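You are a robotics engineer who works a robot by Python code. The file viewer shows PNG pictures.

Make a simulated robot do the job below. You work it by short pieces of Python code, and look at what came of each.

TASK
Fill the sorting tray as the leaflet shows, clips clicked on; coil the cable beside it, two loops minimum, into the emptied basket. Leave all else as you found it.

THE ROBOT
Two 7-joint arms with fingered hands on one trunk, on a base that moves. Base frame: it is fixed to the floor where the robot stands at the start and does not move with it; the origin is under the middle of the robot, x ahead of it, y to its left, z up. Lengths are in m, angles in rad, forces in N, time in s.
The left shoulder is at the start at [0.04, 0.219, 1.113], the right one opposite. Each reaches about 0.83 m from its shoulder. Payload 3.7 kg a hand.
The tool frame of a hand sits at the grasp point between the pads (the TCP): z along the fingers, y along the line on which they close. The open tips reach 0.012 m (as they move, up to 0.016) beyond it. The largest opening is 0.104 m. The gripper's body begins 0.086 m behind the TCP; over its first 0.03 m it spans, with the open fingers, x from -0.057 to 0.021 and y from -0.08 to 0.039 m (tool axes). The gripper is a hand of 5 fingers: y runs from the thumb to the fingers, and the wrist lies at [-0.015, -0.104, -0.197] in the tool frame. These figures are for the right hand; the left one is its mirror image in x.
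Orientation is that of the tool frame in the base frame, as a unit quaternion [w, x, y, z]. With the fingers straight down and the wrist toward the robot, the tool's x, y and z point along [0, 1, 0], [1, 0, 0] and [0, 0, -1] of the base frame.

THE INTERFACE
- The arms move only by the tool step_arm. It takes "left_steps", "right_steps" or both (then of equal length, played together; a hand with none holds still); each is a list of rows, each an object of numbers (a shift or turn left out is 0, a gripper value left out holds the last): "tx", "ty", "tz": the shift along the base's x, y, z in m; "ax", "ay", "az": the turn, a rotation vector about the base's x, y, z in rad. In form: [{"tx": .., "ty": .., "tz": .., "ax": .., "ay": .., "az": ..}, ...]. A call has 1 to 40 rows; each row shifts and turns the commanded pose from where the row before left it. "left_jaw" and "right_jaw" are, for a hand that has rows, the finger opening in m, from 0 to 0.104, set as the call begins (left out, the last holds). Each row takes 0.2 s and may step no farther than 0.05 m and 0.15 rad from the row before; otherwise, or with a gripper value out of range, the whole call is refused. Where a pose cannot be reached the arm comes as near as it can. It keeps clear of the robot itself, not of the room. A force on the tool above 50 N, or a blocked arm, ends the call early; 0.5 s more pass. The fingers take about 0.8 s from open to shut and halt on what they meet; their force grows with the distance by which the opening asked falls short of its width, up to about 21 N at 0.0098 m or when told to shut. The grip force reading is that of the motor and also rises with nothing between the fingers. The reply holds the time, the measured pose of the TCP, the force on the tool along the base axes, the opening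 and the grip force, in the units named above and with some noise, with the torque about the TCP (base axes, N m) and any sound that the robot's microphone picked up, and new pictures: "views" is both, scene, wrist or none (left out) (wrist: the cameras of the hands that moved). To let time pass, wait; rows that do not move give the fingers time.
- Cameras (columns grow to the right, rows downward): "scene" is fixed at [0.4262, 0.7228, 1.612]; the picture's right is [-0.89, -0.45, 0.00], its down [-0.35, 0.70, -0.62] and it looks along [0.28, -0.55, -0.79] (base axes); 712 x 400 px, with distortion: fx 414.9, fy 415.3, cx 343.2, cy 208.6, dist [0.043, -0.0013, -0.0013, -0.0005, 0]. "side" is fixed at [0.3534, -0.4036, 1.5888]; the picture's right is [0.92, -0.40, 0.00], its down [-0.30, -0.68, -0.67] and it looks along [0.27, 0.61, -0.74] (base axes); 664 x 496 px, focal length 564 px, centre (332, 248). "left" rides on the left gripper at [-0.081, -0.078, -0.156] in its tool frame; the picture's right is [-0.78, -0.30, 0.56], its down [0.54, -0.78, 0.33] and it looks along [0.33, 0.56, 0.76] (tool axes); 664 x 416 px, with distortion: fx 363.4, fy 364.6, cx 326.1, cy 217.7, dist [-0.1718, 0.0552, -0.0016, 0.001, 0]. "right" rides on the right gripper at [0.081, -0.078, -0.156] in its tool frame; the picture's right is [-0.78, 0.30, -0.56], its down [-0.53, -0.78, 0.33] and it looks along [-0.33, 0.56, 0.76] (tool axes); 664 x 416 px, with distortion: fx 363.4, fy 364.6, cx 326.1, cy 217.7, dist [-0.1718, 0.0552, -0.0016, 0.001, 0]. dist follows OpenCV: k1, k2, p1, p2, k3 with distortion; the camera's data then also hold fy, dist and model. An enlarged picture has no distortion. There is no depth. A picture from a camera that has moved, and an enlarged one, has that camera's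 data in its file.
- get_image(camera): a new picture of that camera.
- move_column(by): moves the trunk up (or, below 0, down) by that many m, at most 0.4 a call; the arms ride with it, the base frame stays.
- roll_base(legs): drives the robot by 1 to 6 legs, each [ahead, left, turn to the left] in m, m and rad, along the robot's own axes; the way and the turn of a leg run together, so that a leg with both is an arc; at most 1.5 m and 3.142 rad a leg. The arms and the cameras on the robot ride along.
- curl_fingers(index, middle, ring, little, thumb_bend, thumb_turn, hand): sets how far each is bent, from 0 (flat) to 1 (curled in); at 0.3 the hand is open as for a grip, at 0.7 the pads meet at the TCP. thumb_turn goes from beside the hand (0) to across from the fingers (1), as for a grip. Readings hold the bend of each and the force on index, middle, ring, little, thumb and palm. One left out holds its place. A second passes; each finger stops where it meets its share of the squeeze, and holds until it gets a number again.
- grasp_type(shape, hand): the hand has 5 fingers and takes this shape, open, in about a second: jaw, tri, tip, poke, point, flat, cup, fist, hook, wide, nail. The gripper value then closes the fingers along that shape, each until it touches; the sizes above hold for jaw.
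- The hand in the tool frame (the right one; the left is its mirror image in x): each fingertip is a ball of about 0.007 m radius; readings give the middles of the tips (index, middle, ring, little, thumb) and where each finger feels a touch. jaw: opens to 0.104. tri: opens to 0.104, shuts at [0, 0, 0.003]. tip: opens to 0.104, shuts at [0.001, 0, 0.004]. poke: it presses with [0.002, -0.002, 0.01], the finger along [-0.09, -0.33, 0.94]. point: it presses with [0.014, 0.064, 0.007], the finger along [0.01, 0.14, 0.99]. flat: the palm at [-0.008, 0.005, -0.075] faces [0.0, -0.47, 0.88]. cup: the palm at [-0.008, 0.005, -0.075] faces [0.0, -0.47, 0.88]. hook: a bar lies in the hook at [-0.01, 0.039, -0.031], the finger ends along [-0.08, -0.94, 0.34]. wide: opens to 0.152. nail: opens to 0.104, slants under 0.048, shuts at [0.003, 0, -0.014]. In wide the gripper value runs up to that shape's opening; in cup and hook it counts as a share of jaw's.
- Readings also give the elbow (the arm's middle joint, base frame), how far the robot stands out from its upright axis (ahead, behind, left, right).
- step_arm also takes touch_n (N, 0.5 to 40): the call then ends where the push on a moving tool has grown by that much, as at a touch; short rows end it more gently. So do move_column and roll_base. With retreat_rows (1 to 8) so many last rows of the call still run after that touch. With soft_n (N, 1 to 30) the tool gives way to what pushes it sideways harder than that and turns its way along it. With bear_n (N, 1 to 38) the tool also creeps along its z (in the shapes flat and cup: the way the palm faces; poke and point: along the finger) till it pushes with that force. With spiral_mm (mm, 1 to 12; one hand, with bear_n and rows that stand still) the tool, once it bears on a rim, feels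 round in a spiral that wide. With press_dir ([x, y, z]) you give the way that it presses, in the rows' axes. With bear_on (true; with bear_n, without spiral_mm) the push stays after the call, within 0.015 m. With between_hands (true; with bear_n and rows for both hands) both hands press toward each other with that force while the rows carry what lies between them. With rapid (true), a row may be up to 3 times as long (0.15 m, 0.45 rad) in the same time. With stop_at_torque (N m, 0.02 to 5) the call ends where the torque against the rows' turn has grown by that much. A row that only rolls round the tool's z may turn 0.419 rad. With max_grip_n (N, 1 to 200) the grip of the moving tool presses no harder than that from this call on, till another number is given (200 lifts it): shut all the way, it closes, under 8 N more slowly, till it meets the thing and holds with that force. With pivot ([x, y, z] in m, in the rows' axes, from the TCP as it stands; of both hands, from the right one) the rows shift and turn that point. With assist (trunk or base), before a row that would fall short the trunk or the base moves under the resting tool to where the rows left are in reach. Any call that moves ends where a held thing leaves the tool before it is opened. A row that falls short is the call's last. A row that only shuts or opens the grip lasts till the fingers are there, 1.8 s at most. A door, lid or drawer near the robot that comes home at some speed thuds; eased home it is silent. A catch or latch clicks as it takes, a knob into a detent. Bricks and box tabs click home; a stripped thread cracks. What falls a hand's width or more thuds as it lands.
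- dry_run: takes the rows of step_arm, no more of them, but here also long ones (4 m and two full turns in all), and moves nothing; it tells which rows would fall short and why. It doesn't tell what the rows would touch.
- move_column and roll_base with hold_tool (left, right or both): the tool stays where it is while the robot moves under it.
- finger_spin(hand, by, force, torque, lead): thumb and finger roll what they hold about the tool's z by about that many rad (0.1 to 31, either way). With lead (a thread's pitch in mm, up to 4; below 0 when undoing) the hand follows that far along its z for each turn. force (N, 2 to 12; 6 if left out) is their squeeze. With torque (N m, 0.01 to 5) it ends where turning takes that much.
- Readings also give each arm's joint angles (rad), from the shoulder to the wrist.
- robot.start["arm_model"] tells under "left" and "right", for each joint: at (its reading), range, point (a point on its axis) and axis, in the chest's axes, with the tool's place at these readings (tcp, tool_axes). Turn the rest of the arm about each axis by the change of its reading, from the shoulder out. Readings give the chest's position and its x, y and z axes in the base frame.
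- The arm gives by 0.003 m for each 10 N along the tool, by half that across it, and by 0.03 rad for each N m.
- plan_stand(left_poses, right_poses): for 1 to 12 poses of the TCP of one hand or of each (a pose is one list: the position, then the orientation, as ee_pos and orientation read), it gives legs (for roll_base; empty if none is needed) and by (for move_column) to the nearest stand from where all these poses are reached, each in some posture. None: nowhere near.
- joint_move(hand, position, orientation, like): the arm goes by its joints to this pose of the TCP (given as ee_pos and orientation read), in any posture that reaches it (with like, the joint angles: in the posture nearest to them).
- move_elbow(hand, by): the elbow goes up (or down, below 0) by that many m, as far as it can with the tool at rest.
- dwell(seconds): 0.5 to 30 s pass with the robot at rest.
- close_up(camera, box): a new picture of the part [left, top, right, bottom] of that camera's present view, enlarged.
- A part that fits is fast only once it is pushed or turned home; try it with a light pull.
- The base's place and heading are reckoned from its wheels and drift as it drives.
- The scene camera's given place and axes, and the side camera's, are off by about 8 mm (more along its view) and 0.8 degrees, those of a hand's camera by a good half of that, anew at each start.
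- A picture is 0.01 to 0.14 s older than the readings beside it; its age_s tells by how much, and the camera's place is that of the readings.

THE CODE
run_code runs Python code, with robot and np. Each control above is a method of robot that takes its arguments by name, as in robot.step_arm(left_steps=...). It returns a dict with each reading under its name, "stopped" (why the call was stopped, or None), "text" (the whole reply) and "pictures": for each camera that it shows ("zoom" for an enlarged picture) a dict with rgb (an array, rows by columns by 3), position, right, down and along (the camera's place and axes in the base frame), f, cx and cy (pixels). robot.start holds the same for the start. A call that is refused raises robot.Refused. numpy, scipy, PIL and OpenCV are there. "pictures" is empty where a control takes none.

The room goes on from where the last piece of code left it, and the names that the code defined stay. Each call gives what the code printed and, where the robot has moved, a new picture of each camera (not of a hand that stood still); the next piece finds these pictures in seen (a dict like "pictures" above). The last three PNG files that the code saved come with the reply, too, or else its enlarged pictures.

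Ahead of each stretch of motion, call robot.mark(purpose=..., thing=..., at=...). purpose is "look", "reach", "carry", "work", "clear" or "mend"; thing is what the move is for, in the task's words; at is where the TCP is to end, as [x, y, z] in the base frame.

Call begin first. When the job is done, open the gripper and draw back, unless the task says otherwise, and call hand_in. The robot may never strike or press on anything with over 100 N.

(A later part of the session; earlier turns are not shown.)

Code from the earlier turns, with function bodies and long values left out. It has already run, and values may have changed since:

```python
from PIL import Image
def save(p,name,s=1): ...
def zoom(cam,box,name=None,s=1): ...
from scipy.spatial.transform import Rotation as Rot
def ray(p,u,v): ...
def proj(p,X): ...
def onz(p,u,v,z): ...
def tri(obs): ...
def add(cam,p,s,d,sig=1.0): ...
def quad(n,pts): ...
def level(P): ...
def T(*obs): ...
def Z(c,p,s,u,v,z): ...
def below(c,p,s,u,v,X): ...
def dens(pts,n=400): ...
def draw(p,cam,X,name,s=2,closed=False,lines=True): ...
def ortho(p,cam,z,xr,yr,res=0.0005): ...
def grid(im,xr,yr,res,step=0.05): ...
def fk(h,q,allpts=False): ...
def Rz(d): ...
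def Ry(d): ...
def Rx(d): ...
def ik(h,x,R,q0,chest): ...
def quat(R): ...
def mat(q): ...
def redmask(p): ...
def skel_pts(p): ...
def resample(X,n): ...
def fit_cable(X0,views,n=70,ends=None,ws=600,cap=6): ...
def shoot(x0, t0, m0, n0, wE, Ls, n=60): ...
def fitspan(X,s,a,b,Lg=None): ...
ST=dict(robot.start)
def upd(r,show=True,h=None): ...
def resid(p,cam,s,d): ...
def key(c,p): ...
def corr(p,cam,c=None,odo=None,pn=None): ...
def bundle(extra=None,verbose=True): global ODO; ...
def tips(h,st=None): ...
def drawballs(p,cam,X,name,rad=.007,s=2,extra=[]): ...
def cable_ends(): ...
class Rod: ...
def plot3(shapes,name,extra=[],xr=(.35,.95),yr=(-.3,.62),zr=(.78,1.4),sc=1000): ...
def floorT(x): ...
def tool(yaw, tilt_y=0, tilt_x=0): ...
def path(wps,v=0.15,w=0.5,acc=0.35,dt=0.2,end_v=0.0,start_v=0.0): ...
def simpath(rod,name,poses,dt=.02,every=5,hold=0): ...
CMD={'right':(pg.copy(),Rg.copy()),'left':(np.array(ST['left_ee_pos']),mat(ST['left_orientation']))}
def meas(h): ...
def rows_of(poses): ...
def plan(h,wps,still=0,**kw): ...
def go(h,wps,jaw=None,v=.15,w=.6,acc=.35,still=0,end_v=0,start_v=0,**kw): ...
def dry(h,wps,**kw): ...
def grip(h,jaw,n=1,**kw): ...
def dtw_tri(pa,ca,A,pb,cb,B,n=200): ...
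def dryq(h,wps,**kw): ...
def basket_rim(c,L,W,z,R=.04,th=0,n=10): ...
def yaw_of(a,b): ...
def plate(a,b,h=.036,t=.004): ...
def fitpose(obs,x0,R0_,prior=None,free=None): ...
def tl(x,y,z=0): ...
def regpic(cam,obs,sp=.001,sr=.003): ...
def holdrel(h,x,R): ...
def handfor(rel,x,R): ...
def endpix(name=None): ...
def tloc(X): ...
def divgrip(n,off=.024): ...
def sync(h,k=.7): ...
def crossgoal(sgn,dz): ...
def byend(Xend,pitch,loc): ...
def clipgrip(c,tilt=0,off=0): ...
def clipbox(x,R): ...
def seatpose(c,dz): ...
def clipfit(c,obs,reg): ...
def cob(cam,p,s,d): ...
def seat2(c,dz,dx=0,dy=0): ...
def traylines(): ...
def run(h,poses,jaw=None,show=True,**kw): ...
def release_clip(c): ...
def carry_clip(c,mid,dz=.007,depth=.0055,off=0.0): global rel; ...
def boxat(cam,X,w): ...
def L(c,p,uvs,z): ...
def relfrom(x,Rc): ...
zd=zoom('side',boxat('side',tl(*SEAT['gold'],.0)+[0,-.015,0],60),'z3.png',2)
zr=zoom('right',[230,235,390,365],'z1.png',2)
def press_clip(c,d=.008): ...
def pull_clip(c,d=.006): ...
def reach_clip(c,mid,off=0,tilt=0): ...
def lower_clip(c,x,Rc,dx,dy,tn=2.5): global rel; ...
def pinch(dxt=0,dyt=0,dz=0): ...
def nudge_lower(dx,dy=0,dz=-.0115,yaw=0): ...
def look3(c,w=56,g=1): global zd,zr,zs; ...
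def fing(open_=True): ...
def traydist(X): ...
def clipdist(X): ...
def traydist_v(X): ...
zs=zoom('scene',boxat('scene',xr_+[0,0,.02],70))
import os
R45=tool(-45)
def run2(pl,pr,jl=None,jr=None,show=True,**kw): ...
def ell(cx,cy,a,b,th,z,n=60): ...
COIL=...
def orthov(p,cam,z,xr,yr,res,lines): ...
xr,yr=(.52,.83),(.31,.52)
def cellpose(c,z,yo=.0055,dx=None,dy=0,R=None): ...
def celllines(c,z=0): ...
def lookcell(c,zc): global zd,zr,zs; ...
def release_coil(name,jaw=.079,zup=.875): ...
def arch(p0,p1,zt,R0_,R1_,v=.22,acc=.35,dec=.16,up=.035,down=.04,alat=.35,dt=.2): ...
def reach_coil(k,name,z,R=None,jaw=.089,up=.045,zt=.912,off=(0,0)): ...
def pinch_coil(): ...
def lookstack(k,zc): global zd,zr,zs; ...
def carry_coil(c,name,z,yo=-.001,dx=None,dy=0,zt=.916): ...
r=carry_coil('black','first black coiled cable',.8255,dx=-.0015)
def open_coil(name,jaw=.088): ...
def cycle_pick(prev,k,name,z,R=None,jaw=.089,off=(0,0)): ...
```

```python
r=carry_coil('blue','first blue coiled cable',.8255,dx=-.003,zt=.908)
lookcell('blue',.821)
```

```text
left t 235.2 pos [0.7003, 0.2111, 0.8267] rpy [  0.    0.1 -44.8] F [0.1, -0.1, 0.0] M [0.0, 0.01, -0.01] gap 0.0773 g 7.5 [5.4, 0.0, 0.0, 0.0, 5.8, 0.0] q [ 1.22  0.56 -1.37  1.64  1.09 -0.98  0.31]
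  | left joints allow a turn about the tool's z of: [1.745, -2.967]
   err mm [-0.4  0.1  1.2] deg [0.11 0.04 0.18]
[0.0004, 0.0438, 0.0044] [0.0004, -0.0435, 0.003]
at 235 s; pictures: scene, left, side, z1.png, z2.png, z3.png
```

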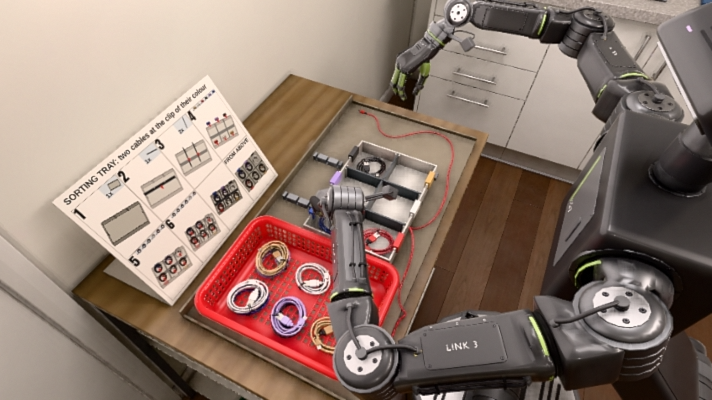

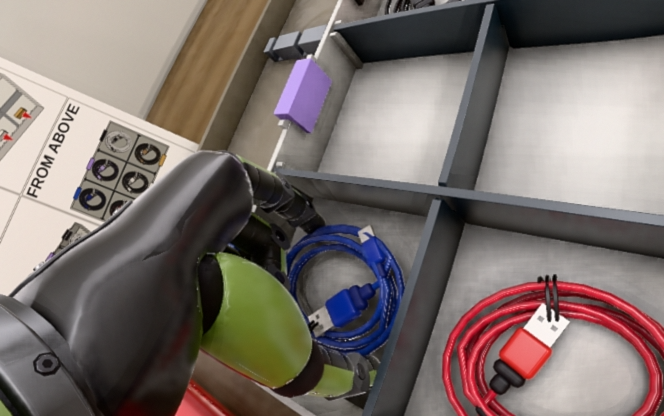

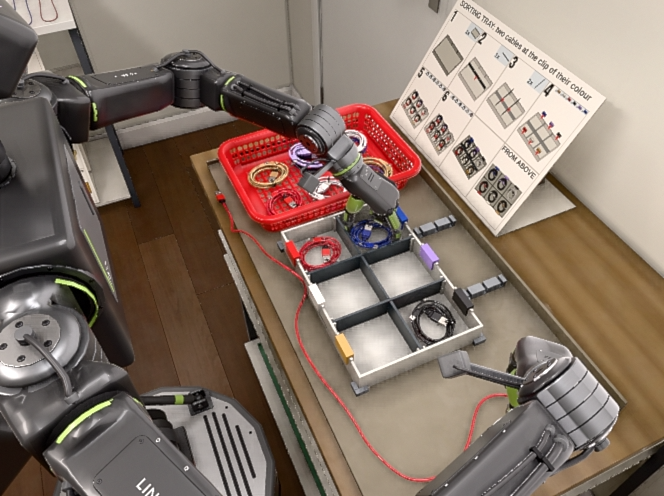

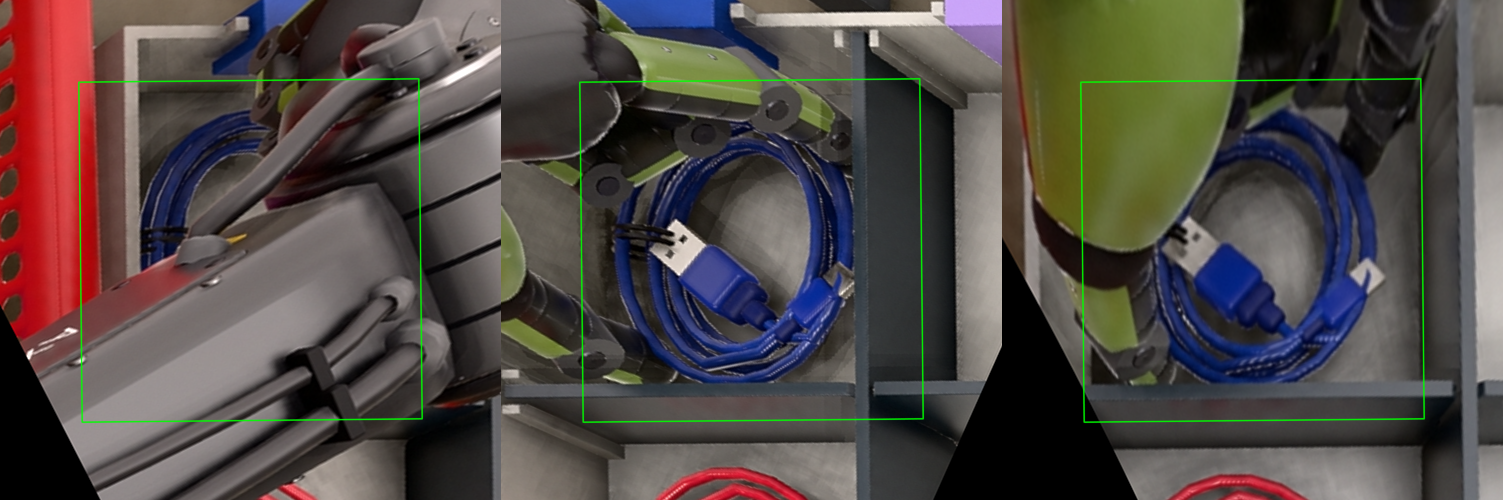

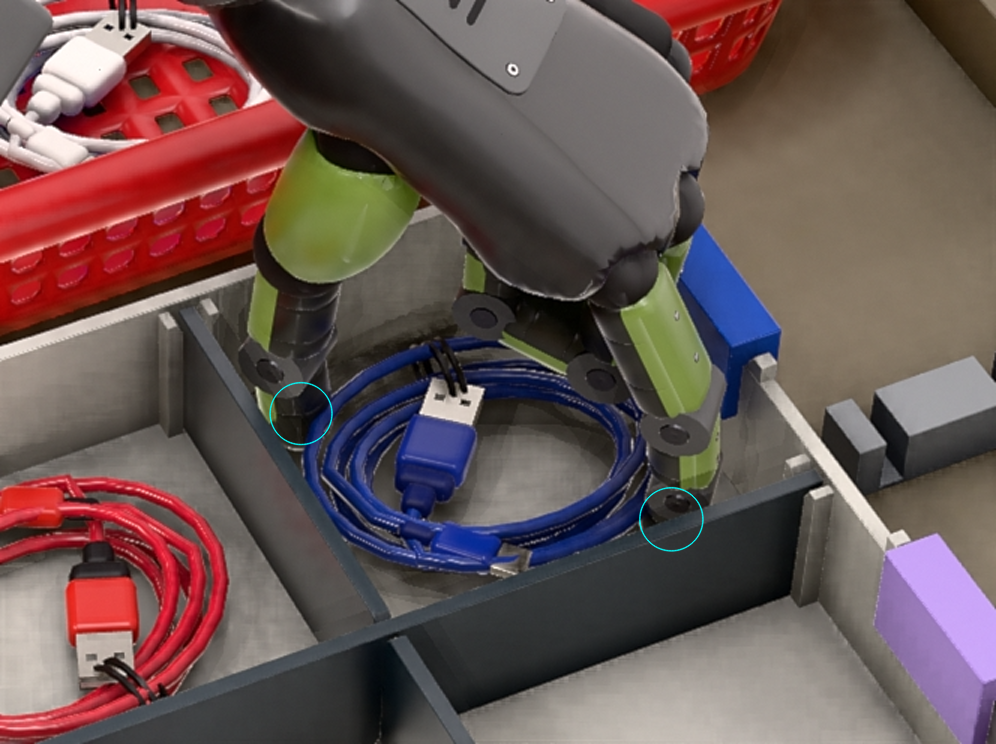

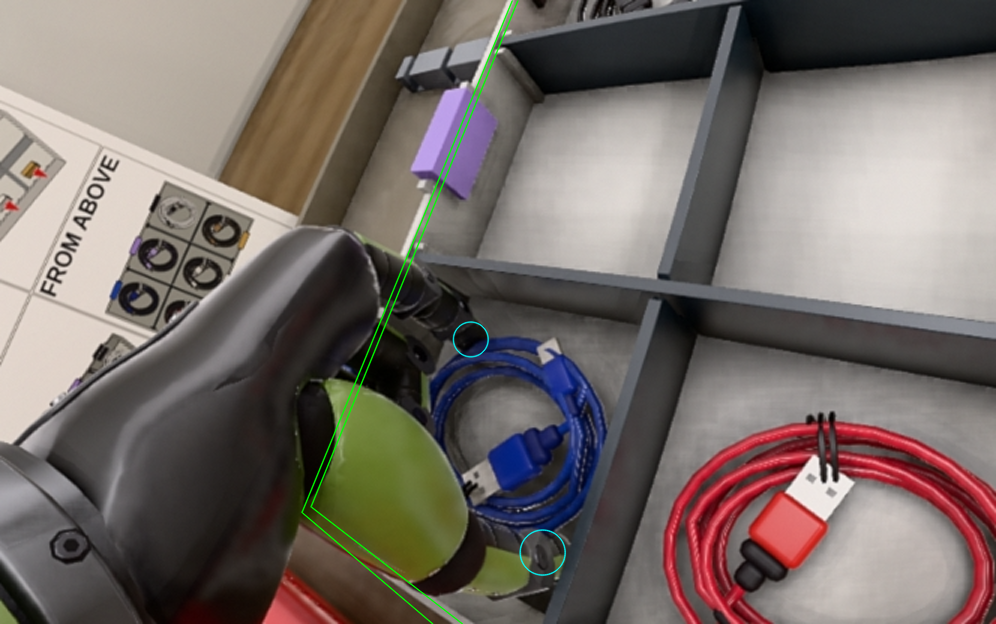

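```python
def open_coil(name,jaw=.088,sh=(0,0)):
    p,R=CMD['left']; p1=p+[sh[0],sh[1],0]; robot.mark(purpose='clear',thing=name,at=list(map(float,p1+[0,0,.002])))
    return run('left',[(p,R),(p1,R),(p1+[0,0,.002],R)],jaw=jaw)
def cycle_pick(prev,k,name,z,R=None,jaw=None,off=(0,0),sh=(0,0),jaw0=.088):
    r=open_coil(prev,jaw0,sh)
    if max(ST['left_finger forces'])>3 or r['stopped']: print('contact on opening'); return False
    r=reach_coil(k,name,z,R=R,jaw=jaw,off=off)
    if r['stopped'] or max(ST['left_finger forces'])>2: print('contact on reaching'); lookstack(k,z-.003); return False
    pinch_coil(); lookstack(k,z-.003); return True
cycle_pick('first blue coiled cable','b','first purple coiled cable',.833,sh=(.0025,-.001),jaw=.093,off=(.0007,-.0003))
```

```text
left t 236.1 pos [0.703, 0.2095, 0.8292] rpy [  0.1  -0.  -44.8] F [0.1, -0.2, -0.4] M [0.0, -0.02, 0.01] gap 0.0888 g 0.1 [0.0, 0.0, 0.0, 0.0, 0.0, 0.1] q [ 1.23  0.56 -1.36  1.63  1.1  -0.98  0.31]
  | left joints allow a turn about the tool's z of: [1.745, -2.793]
   err mm [-0.2 -0.5  1.7] deg [ 0.04 -0.11  0.18]
left t 240.2 pos [0.6761, 0.4662, 0.8347] rpy [  0.    0.  -44.8] F [0.3, 0.6, -0.6] M [-0.03, -0.01, 0.0] gap 0.0938 g 0.0 [0.1, 0.0, 0.0, 0.0, 0.0, 0.1] q [ 1.11  1.15 -1.23  1.66  1.61 -0.89 -0.38]
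  | left joints allow a turn about the tool's z of: [2.618, -3.142]
   err mm [0.4 1.  1.7] deg [0.   0.   0.18]
left t 242.1 pos [0.6761, 0.4661, 0.8347] rpy [  0.    0.  -44.8] F [-0.7, 0.0, 0.4] M [-0.01, 0.0, 0.02] gap 0.0815 g 8.3 [6.4, 0.0, 0.1, 0.1, 6.4, 0.1] q [ 1.11  1.15 -1.23  1.66  1.61 -0.89 -0.38]
  | left joints allow a turn about the tool's z of: [2.618, -3.142]
   err mm [0.4 0.9 1.7] deg [0.   0.   0.18]
[0.0002, 0.0445, 0.0039] [0.0001, -0.0475, 0.0023] [[-0.0014, 0.0402, 0.0029], None, None, None, [0.0019, -0.0423, 0.0023]]
at 242 s; pictures: scene, left, side, z1.png, z2.png
```

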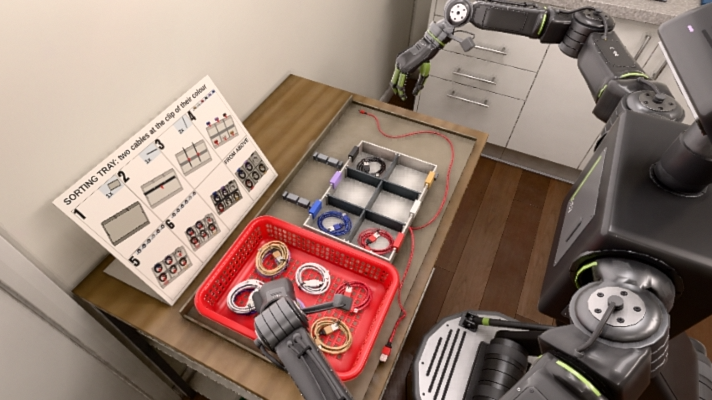

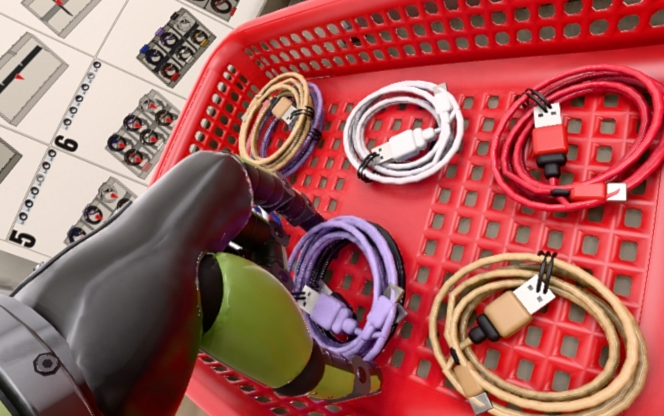

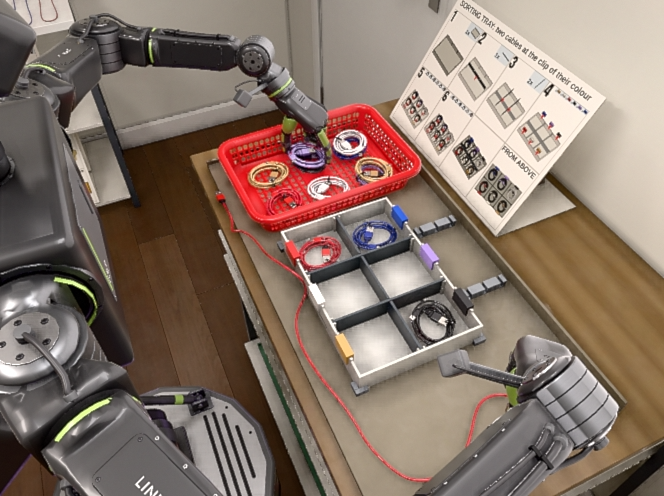

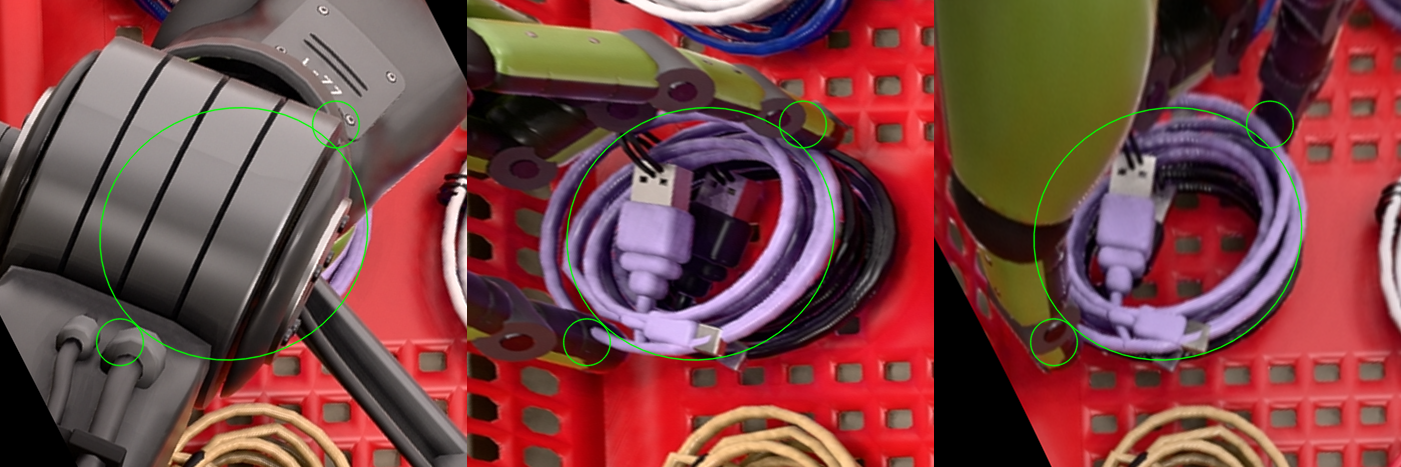

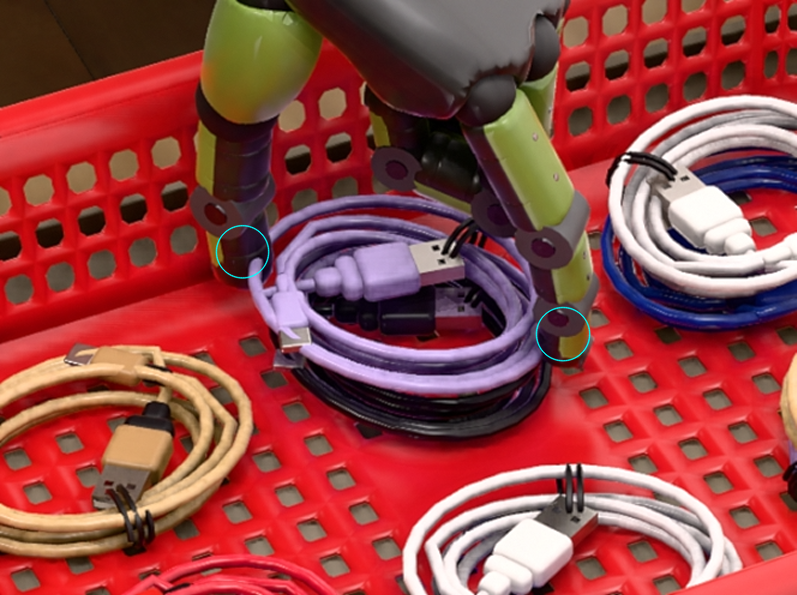

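```python
r=carry_coil('purple','first purple coiled cable',.8255,yo=-.0015,dx=-.001,zt=.914)
lookcell('purple',.821); os.remove('z3.png')
```

```text
left t 246.7 pos [0.7031, 0.1063, 0.8263] rpy [  0.1   0.1 -44.7] F [-0.1, 0.7, -0.5] M [0.0, 0.05, 0.03] gap 0.0815 g 7.8 [6.3, 0.0, 0.0, 0.0, 6.2, 0.0] q [ 1.28  0.27 -1.44  1.46  1.01 -1.    0.46]
  | left joints allow a turn about the tool's z of: [1.396, -2.094]
   err mm [-1.   1.2  0.8] deg [ 0.15 -0.06  0.28]
[0.0002, 0.0445, 0.0039] [0.0, -0.0477, 0.0048]
at 247 s; pictures: scene, left, side, z1.png, z2.png
```

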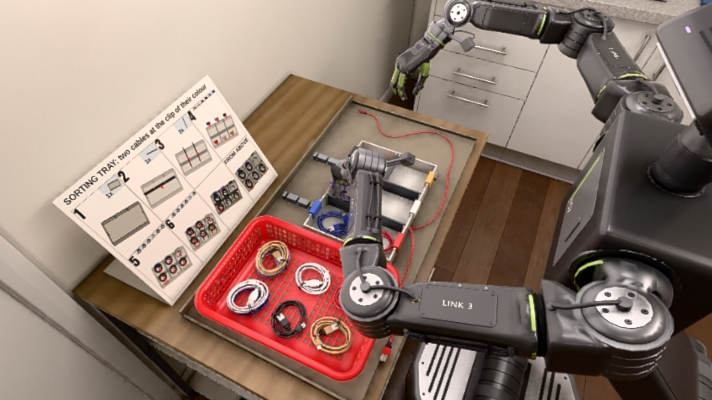

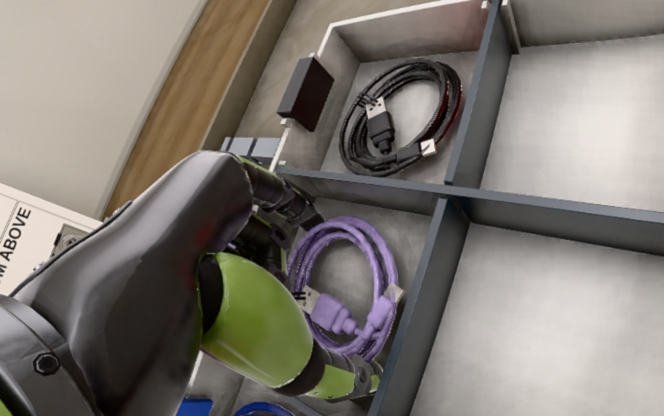

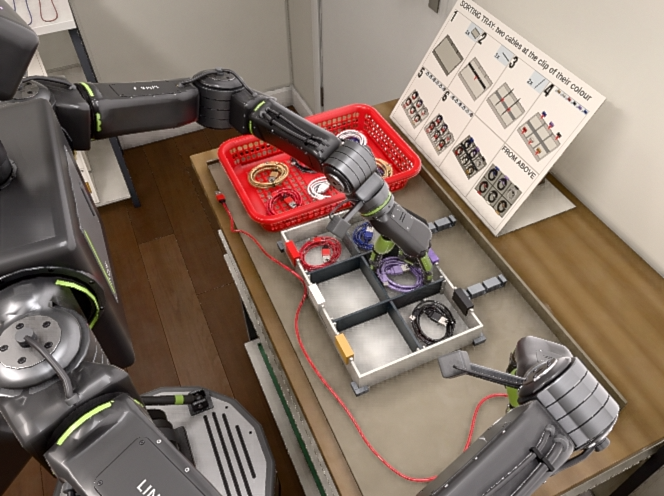

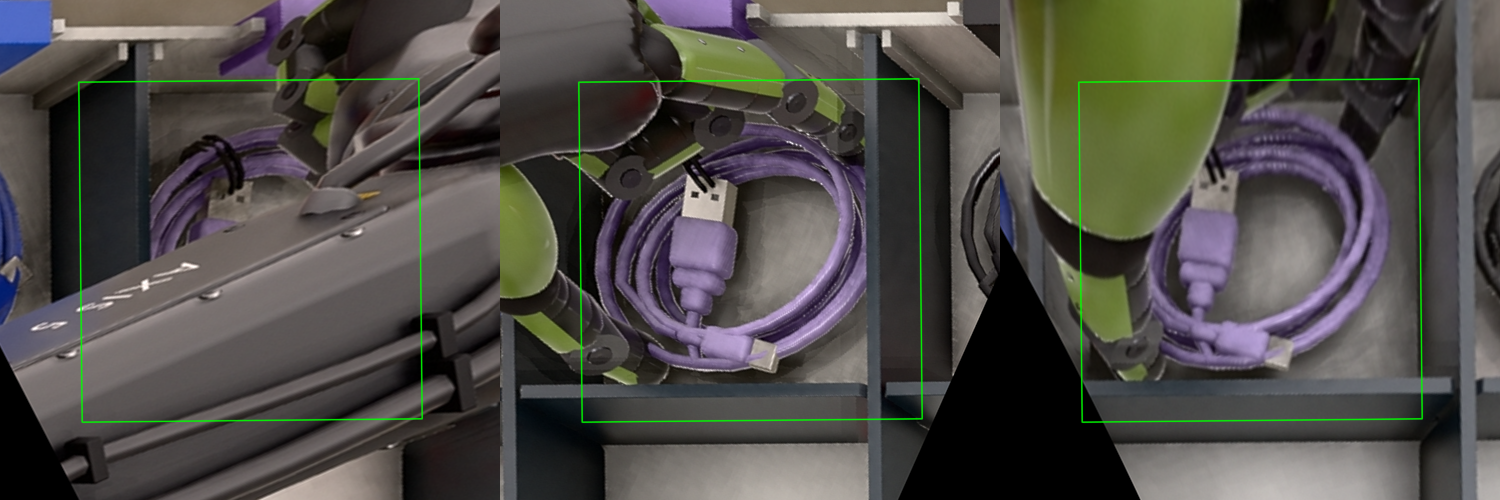

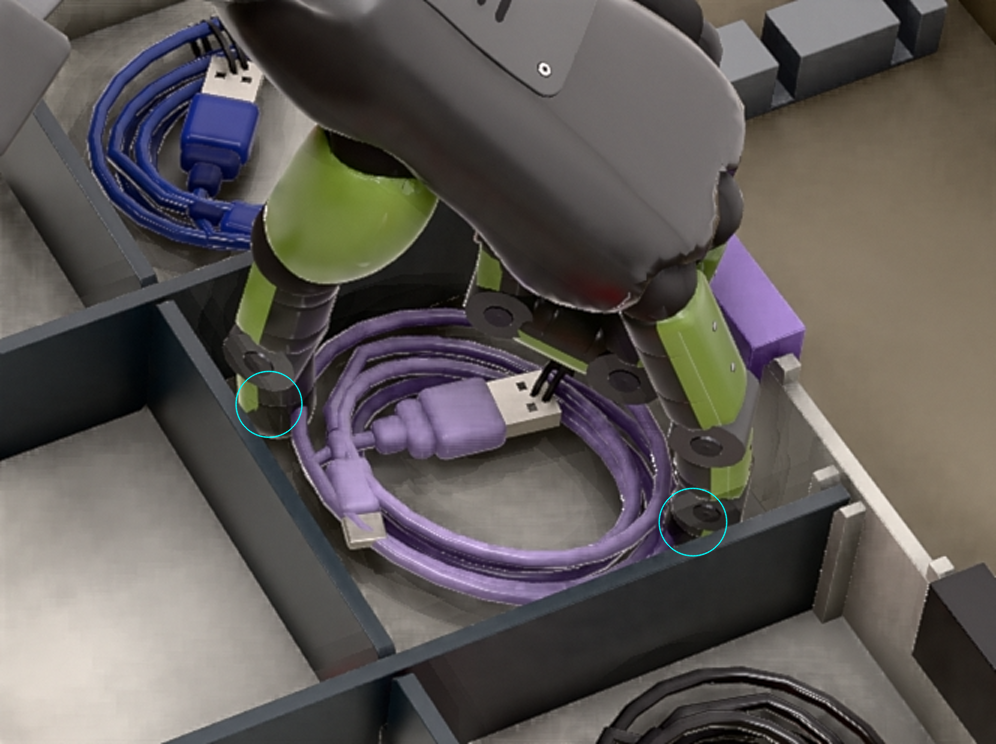

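```python
cycle_pick('first purple coiled cable','c','first white coiled cable',.8325,sh=(.0015,-.001),jaw0=.089,jaw=.094,off=(.0005,-.001))
```

```text
left t 247.6 pos [0.7057, 0.1046, 0.8269] rpy [  0.    0.  -44.7] F [-0.2, 1.2, 0.0] M [0.01, 0.0, 0.01] gap 0.0869 g 0.1 [0.0, 0.0, 0.1, 0.0, 0.1, 0.0] q [ 1.28  0.27 -1.43  1.45  1.02 -1.    0.46]
  | left joints allow a turn about the tool's z of: [1.222, -1.92]
   err mm [ 0.1  0.5 -0.6] deg [0.   0.   0.28]
left t 251.7 pos [0.7763, 0.4654, 0.8347] rpy [  0.    0.  -44.7] F [-0.2, 0.2, 0.2] M [-0.01, 0.03, -0.01] gap 0.094 g 0.1 [0.1, 0.1, 0.1, 0.1, 0.0, 0.0] q [ 1.2   0.83 -1.17  1.14  1.65 -1.02 -0.61]
  | left joints allow a turn about the tool's z of: [0.698, -2.793]
   err mm [ 0.3 -0.6  2.2] deg [0.   0.   0.28]
left t 254.0 pos [0.776, 0.4656, 0.8345] rpy [ -0.   -0.1 -45. ] F [0.3, -0.1, 0.6] M [0.0, 0.04, -0.01] gap 0.0658 g 8.0 [7.1, 0.0, 0.0, 0.0, 7.0, 0.1] q [ 1.2   0.83 -1.17  1.14  1.65 -1.02 -0.61]
  | left joints allow a turn about the tool's z of: [0.698, -2.793]
   err mm [ 0.  -0.4  2. ] deg [-0.11 -0.04  0.03]
[-0.0008, 0.0374, 0.0044] [0.0004, -0.0429, 0.0039] [[0.0004, 0.0322, 0.0036], None, None, None, [-0.0006, -0.0382, 0.0026]]
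at 254 s; pictures: scene, left, side, z1.png, z2.png
```

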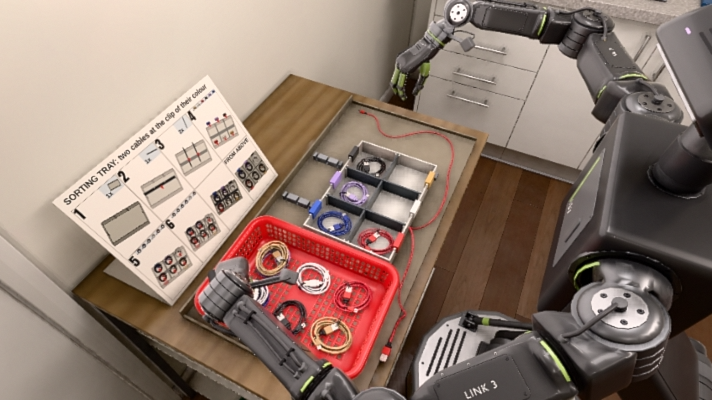

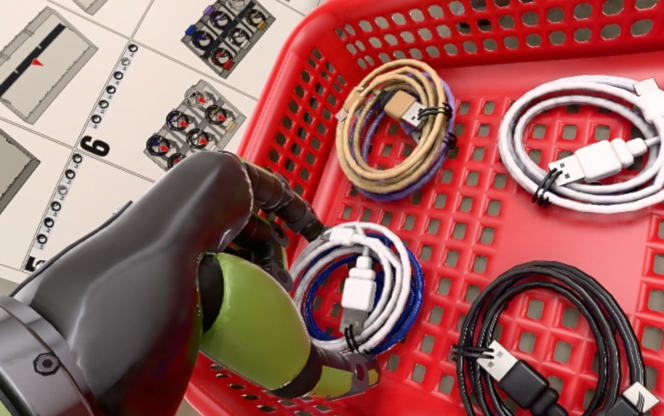

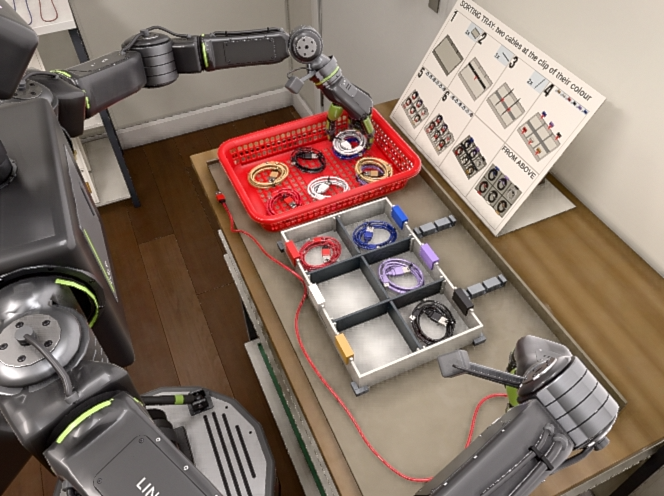

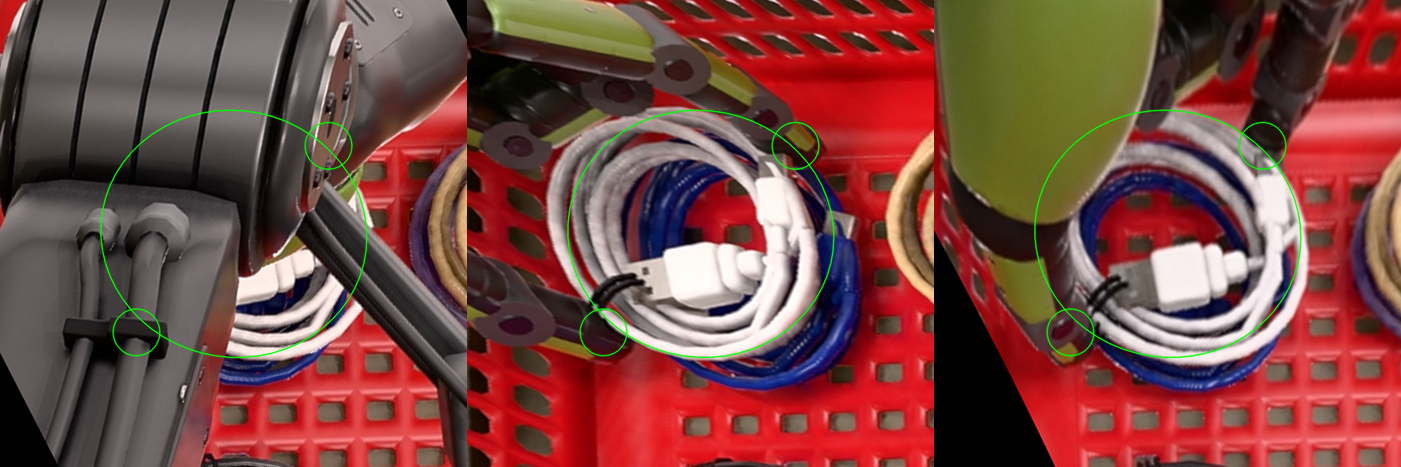

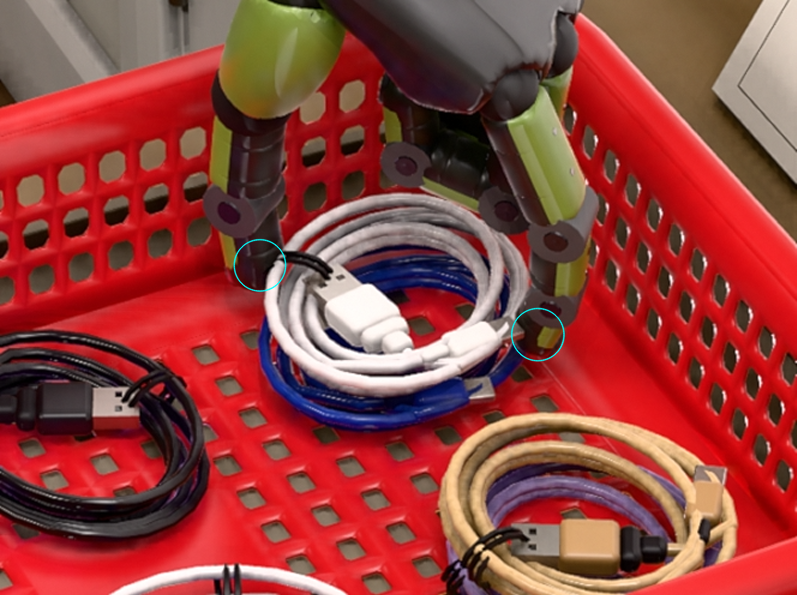

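```python
r=carry_coil('white','first white coiled cable',.8255,yo=-.002,dx=.0018,zt=.916)
lookcell('white',.821); os.remove('z3.png')
for a in (45,30):
    print(a,dryq('left',[(CMD['left'][0]+[0,0,.06],R45),(np.array([.69,.24,.915]),tool(0)),(np.array([.78,.365,.89]),tool(a)),(np.array([.78,.365,.823]),tool(a))])[:300])
```

```text
left t 258.1 pos [0.6017, 0.1034, 0.8271] rpy [  0.1  -0.1 -45. ] F [-0.3, 0.3, 0.1] M [0.01, 0.01, 0.0] gap 0.0654 g 8.8 [6.9, 0.0, 0.1, 0.0, 7.0, 0.0] q [ 1.23  0.36 -1.47  1.87  0.82 -1.16  0.78]
  | left joints allow a turn about the tool's z of: [3.316, -2.443]
   err mm [-0.2 -0.3  1.6] deg [-0.06 -0.15  0.03]
[-0.0008, 0.0374, 0.0044] [0.0004, -0.0429, 0.0039]
45 every row is in reach
30 every row is in reach
at 258 s; pictures: scene, left, side, z1.png, z2.png
```

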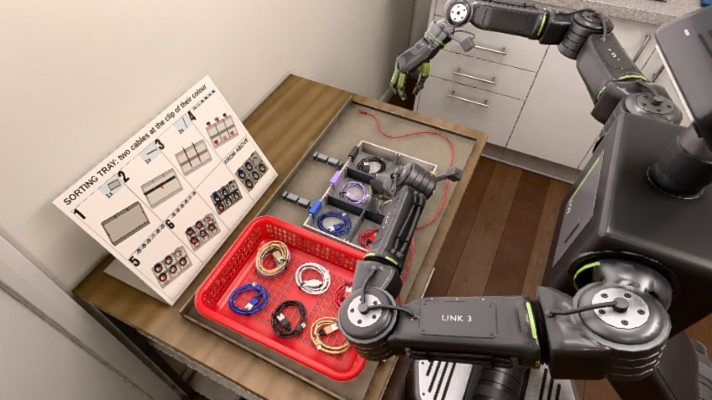

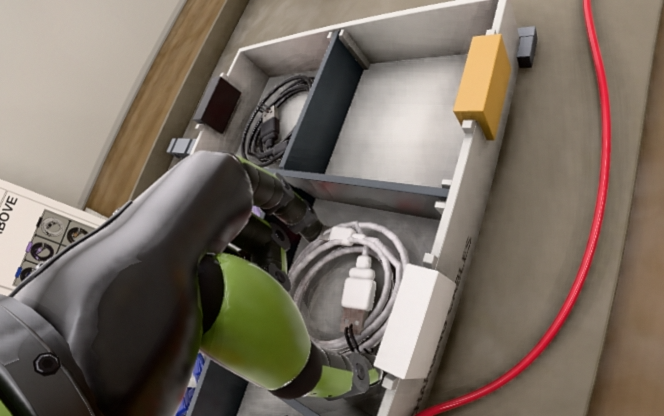

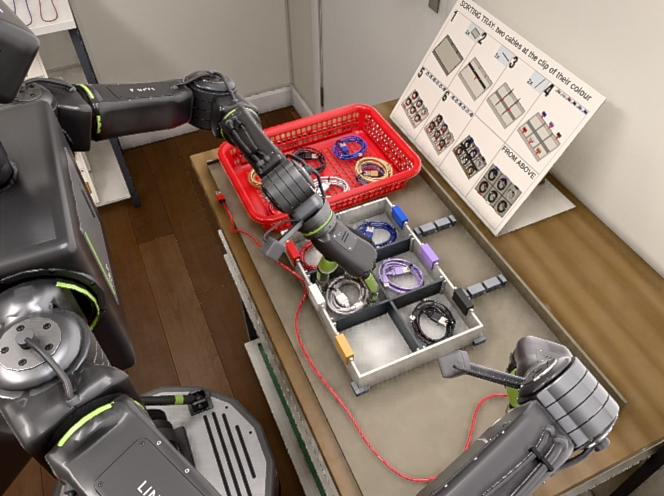

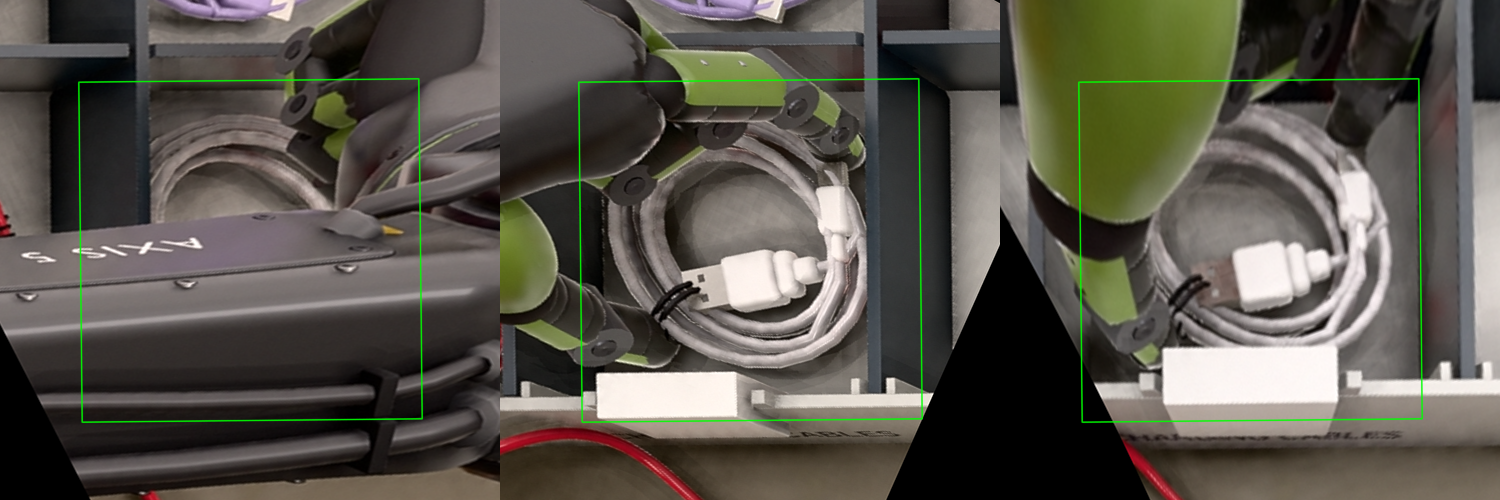

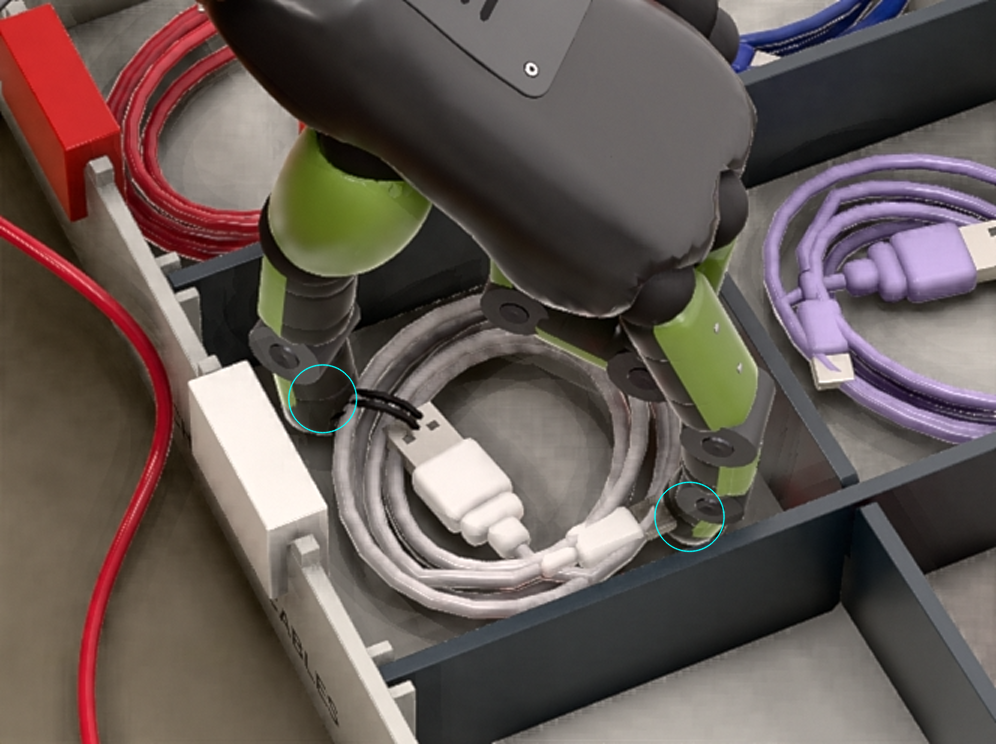

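```python
_arch=arch
def arch(p0,p1,zt,Ra,Rb,v=.22,**kw):
    ang=Rot.from_matrix(Rb@Ra.T).magnitude(); d=np.linalg.norm(np.array(p1[:2])-np.array(p0[:2]))
    if ang>1e-3: v=min(v,.70*d/ang)
    return _arch(p0,p1,zt,Ra,Rb,v=v,**kw)
cycle_pick('first white coiled cable','f','first gold coiled cable',.8325,R=tool(42),sh=(.001,-.0005),jaw0=.087,jaw=None,off=(0,0))
```

```text
left t 259.0 pos [0.6014, 0.1035, 0.8298] rpy [ -0.   -0.1 -45. ] F [-0.6, 0.7, 0.7] M [0.01, 0.0, 0.02] gap 0.0901 g 0.1 [0.0, 0.0, 0.1, 0.0, 0.0, 0.0] q [ 1.23  0.35 -1.46  1.87  0.82 -1.17  0.78]
  | left joints allow a turn about the tool's z of: [3.316, -2.443]
   err mm [-1.5  0.3  2.3] deg [-0.11 -0.04  0.03]
left t 263.3 pos [0.7796, 0.3632, 0.8339] rpy [ 0.2 -0.1 42. ] F [0.5, -0.2, -0.4] M [-0.01, -0.02, 0.04] gap 0.0882 g 0.0 [0.1, 0.1, 0.0, 0.1, 0.0, 0.0] q [ 1.28  0.48 -1.37  1.37  0.66 -1.6   1.59]
  | left joints allow a turn about the tool's z of: [2.443, -1.047]
   err mm [-0.4 -1.8  1.4] deg [ 0.15  0.06 -0.01]
left t 265.2 pos [0.7811, 0.364, 0.8334] rpy [ 0.2 -0.1 42.2] F [0.1, 0.4, 0.2] M [0.03, 0.03, 0.02] gap 0.0665 g 8.5 [7.0, 0.0, 0.0, 0.1, 6.5, 0.1] q [ 1.28  0.48 -1.37  1.38  0.66 -1.6   1.59]
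  | left joints allow a turn about the tool's z of: [2.443, -1.047]
   err mm [ 1.1 -1.   0.9] deg [0.15 0.06 0.2 ]
[-0.0003, 0.0381, 0.0041] [-0.0003, -0.0408, 0.0028] [[0.0011, 0.034, 0.0045], None, None, None, [-0.0017, -0.0352, 0.0033]]
at 265 s; pictures: scene, left, side, z1.png, z2.png
```

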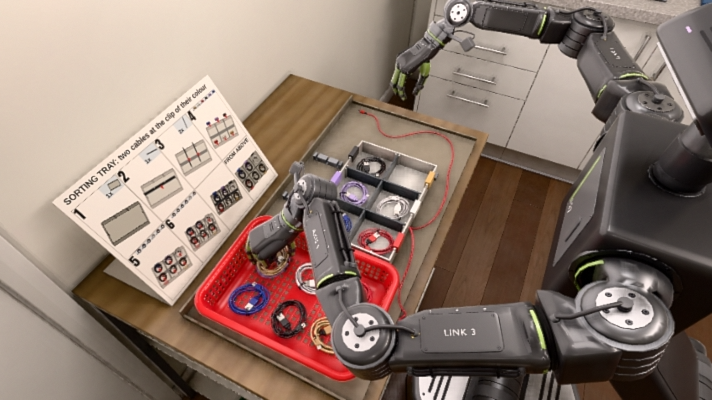

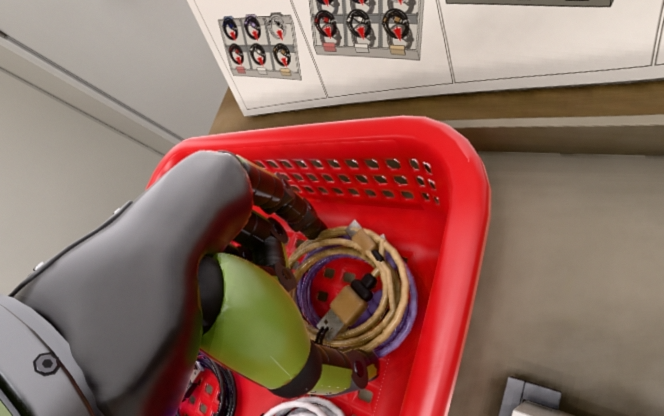

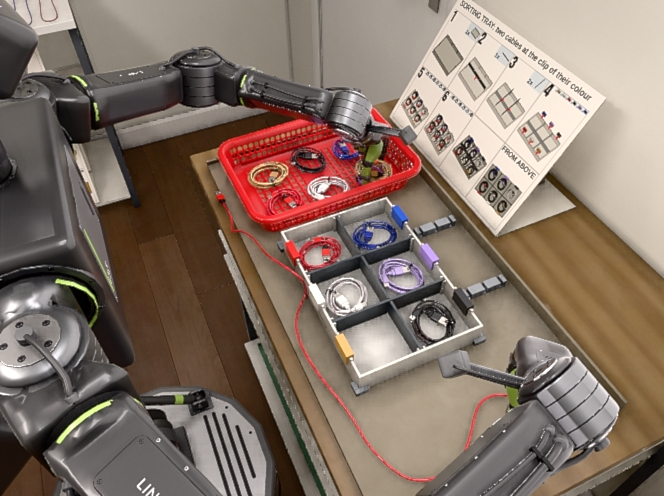

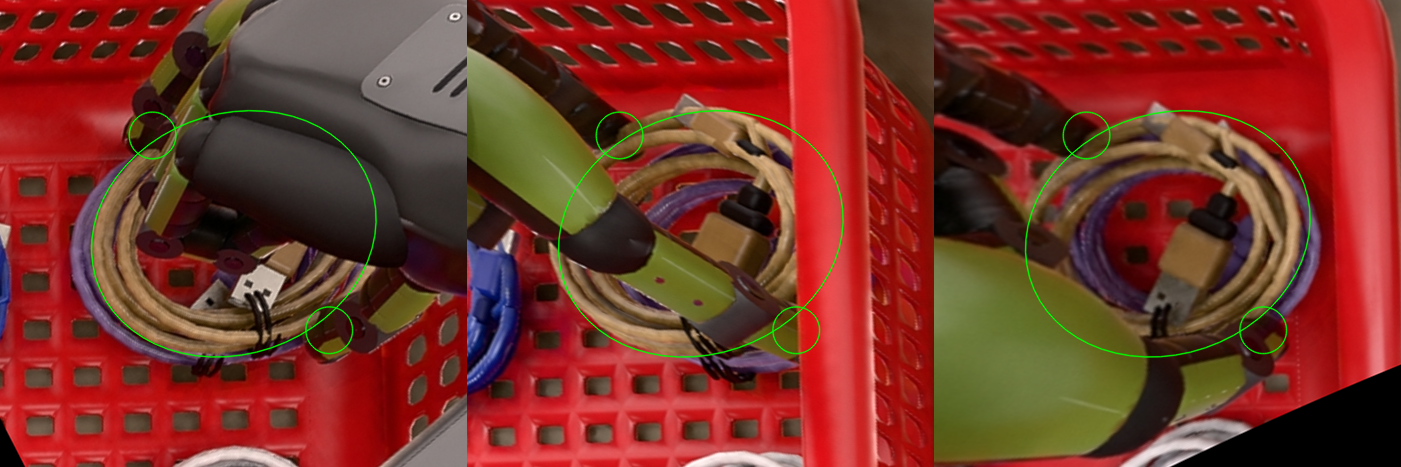

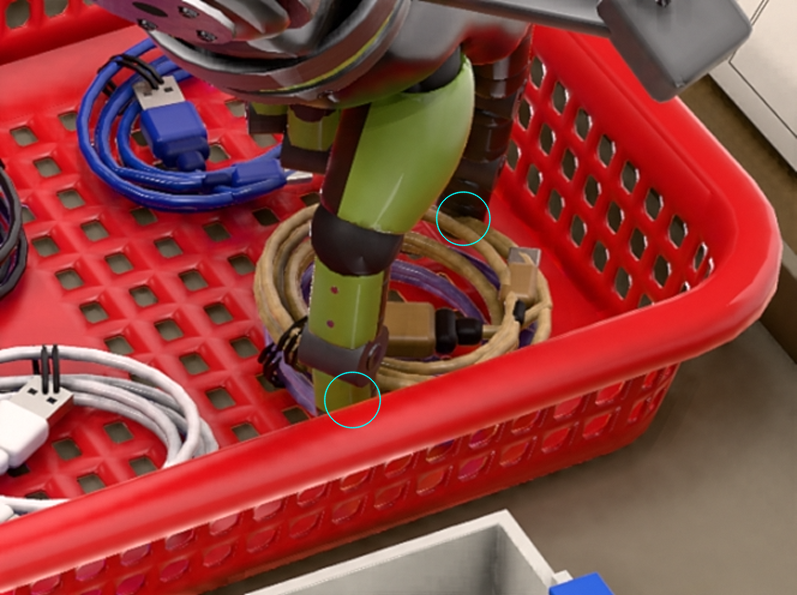

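```python
r=carry_coil('gold','first gold coiled cable',.8255,yo=-.0012,dx=.002,zt=.916)
lookcell('gold',.821); os.remove('z3.png')
BS=zoom('scene',[195,210,405,370]); BD=zoom('side',[235,115,405,225])
COIL.update(a=[.5835,.4565,.042,.035,0],b=[.674,.463,.0405,.036,-70],c=[.772,.465,.040,.037,80],d=[.581,.361,.041,.035,90],e=[.677,.364,.0405,.035,0],f=[.779,.364,.0435,.036,-70])
Ls=[ell(*v,.82) for v in COIL.values()]
Image.fromarray(np.hstack([orthov(p_,c_,.8195,xr,yr,.00035,Ls) for p_,c_ in ((BS,'scene'),(BD,'side'))])).save('z3.png')
```

```text
left t 269.7 pos [0.6029, -0.0007, 0.8273] rpy [  0.2   0.2 -45. ] F [-0.3, 0.3, -1.0] M [0.0, 0.0, -0.01] gap 0.0659 g 8.0 [6.6, 0.1, 0.0, 0.0, 6.6, 0.0] q [ 1.28  0.03 -1.52  1.59  0.8  -1.16  0.85]
  | left joints allow a turn about the tool's z of: [1.745, -1.222]
   err mm [0.4 0.6 1.8] deg [ 0.26 -0.02  0.03]
[-0.0003, 0.0381, 0.0041] [-0.0003, -0.0408, 0.0028]
at 270 s; pictures: scene, left, side, z1.png, z2.png, z3.png
```

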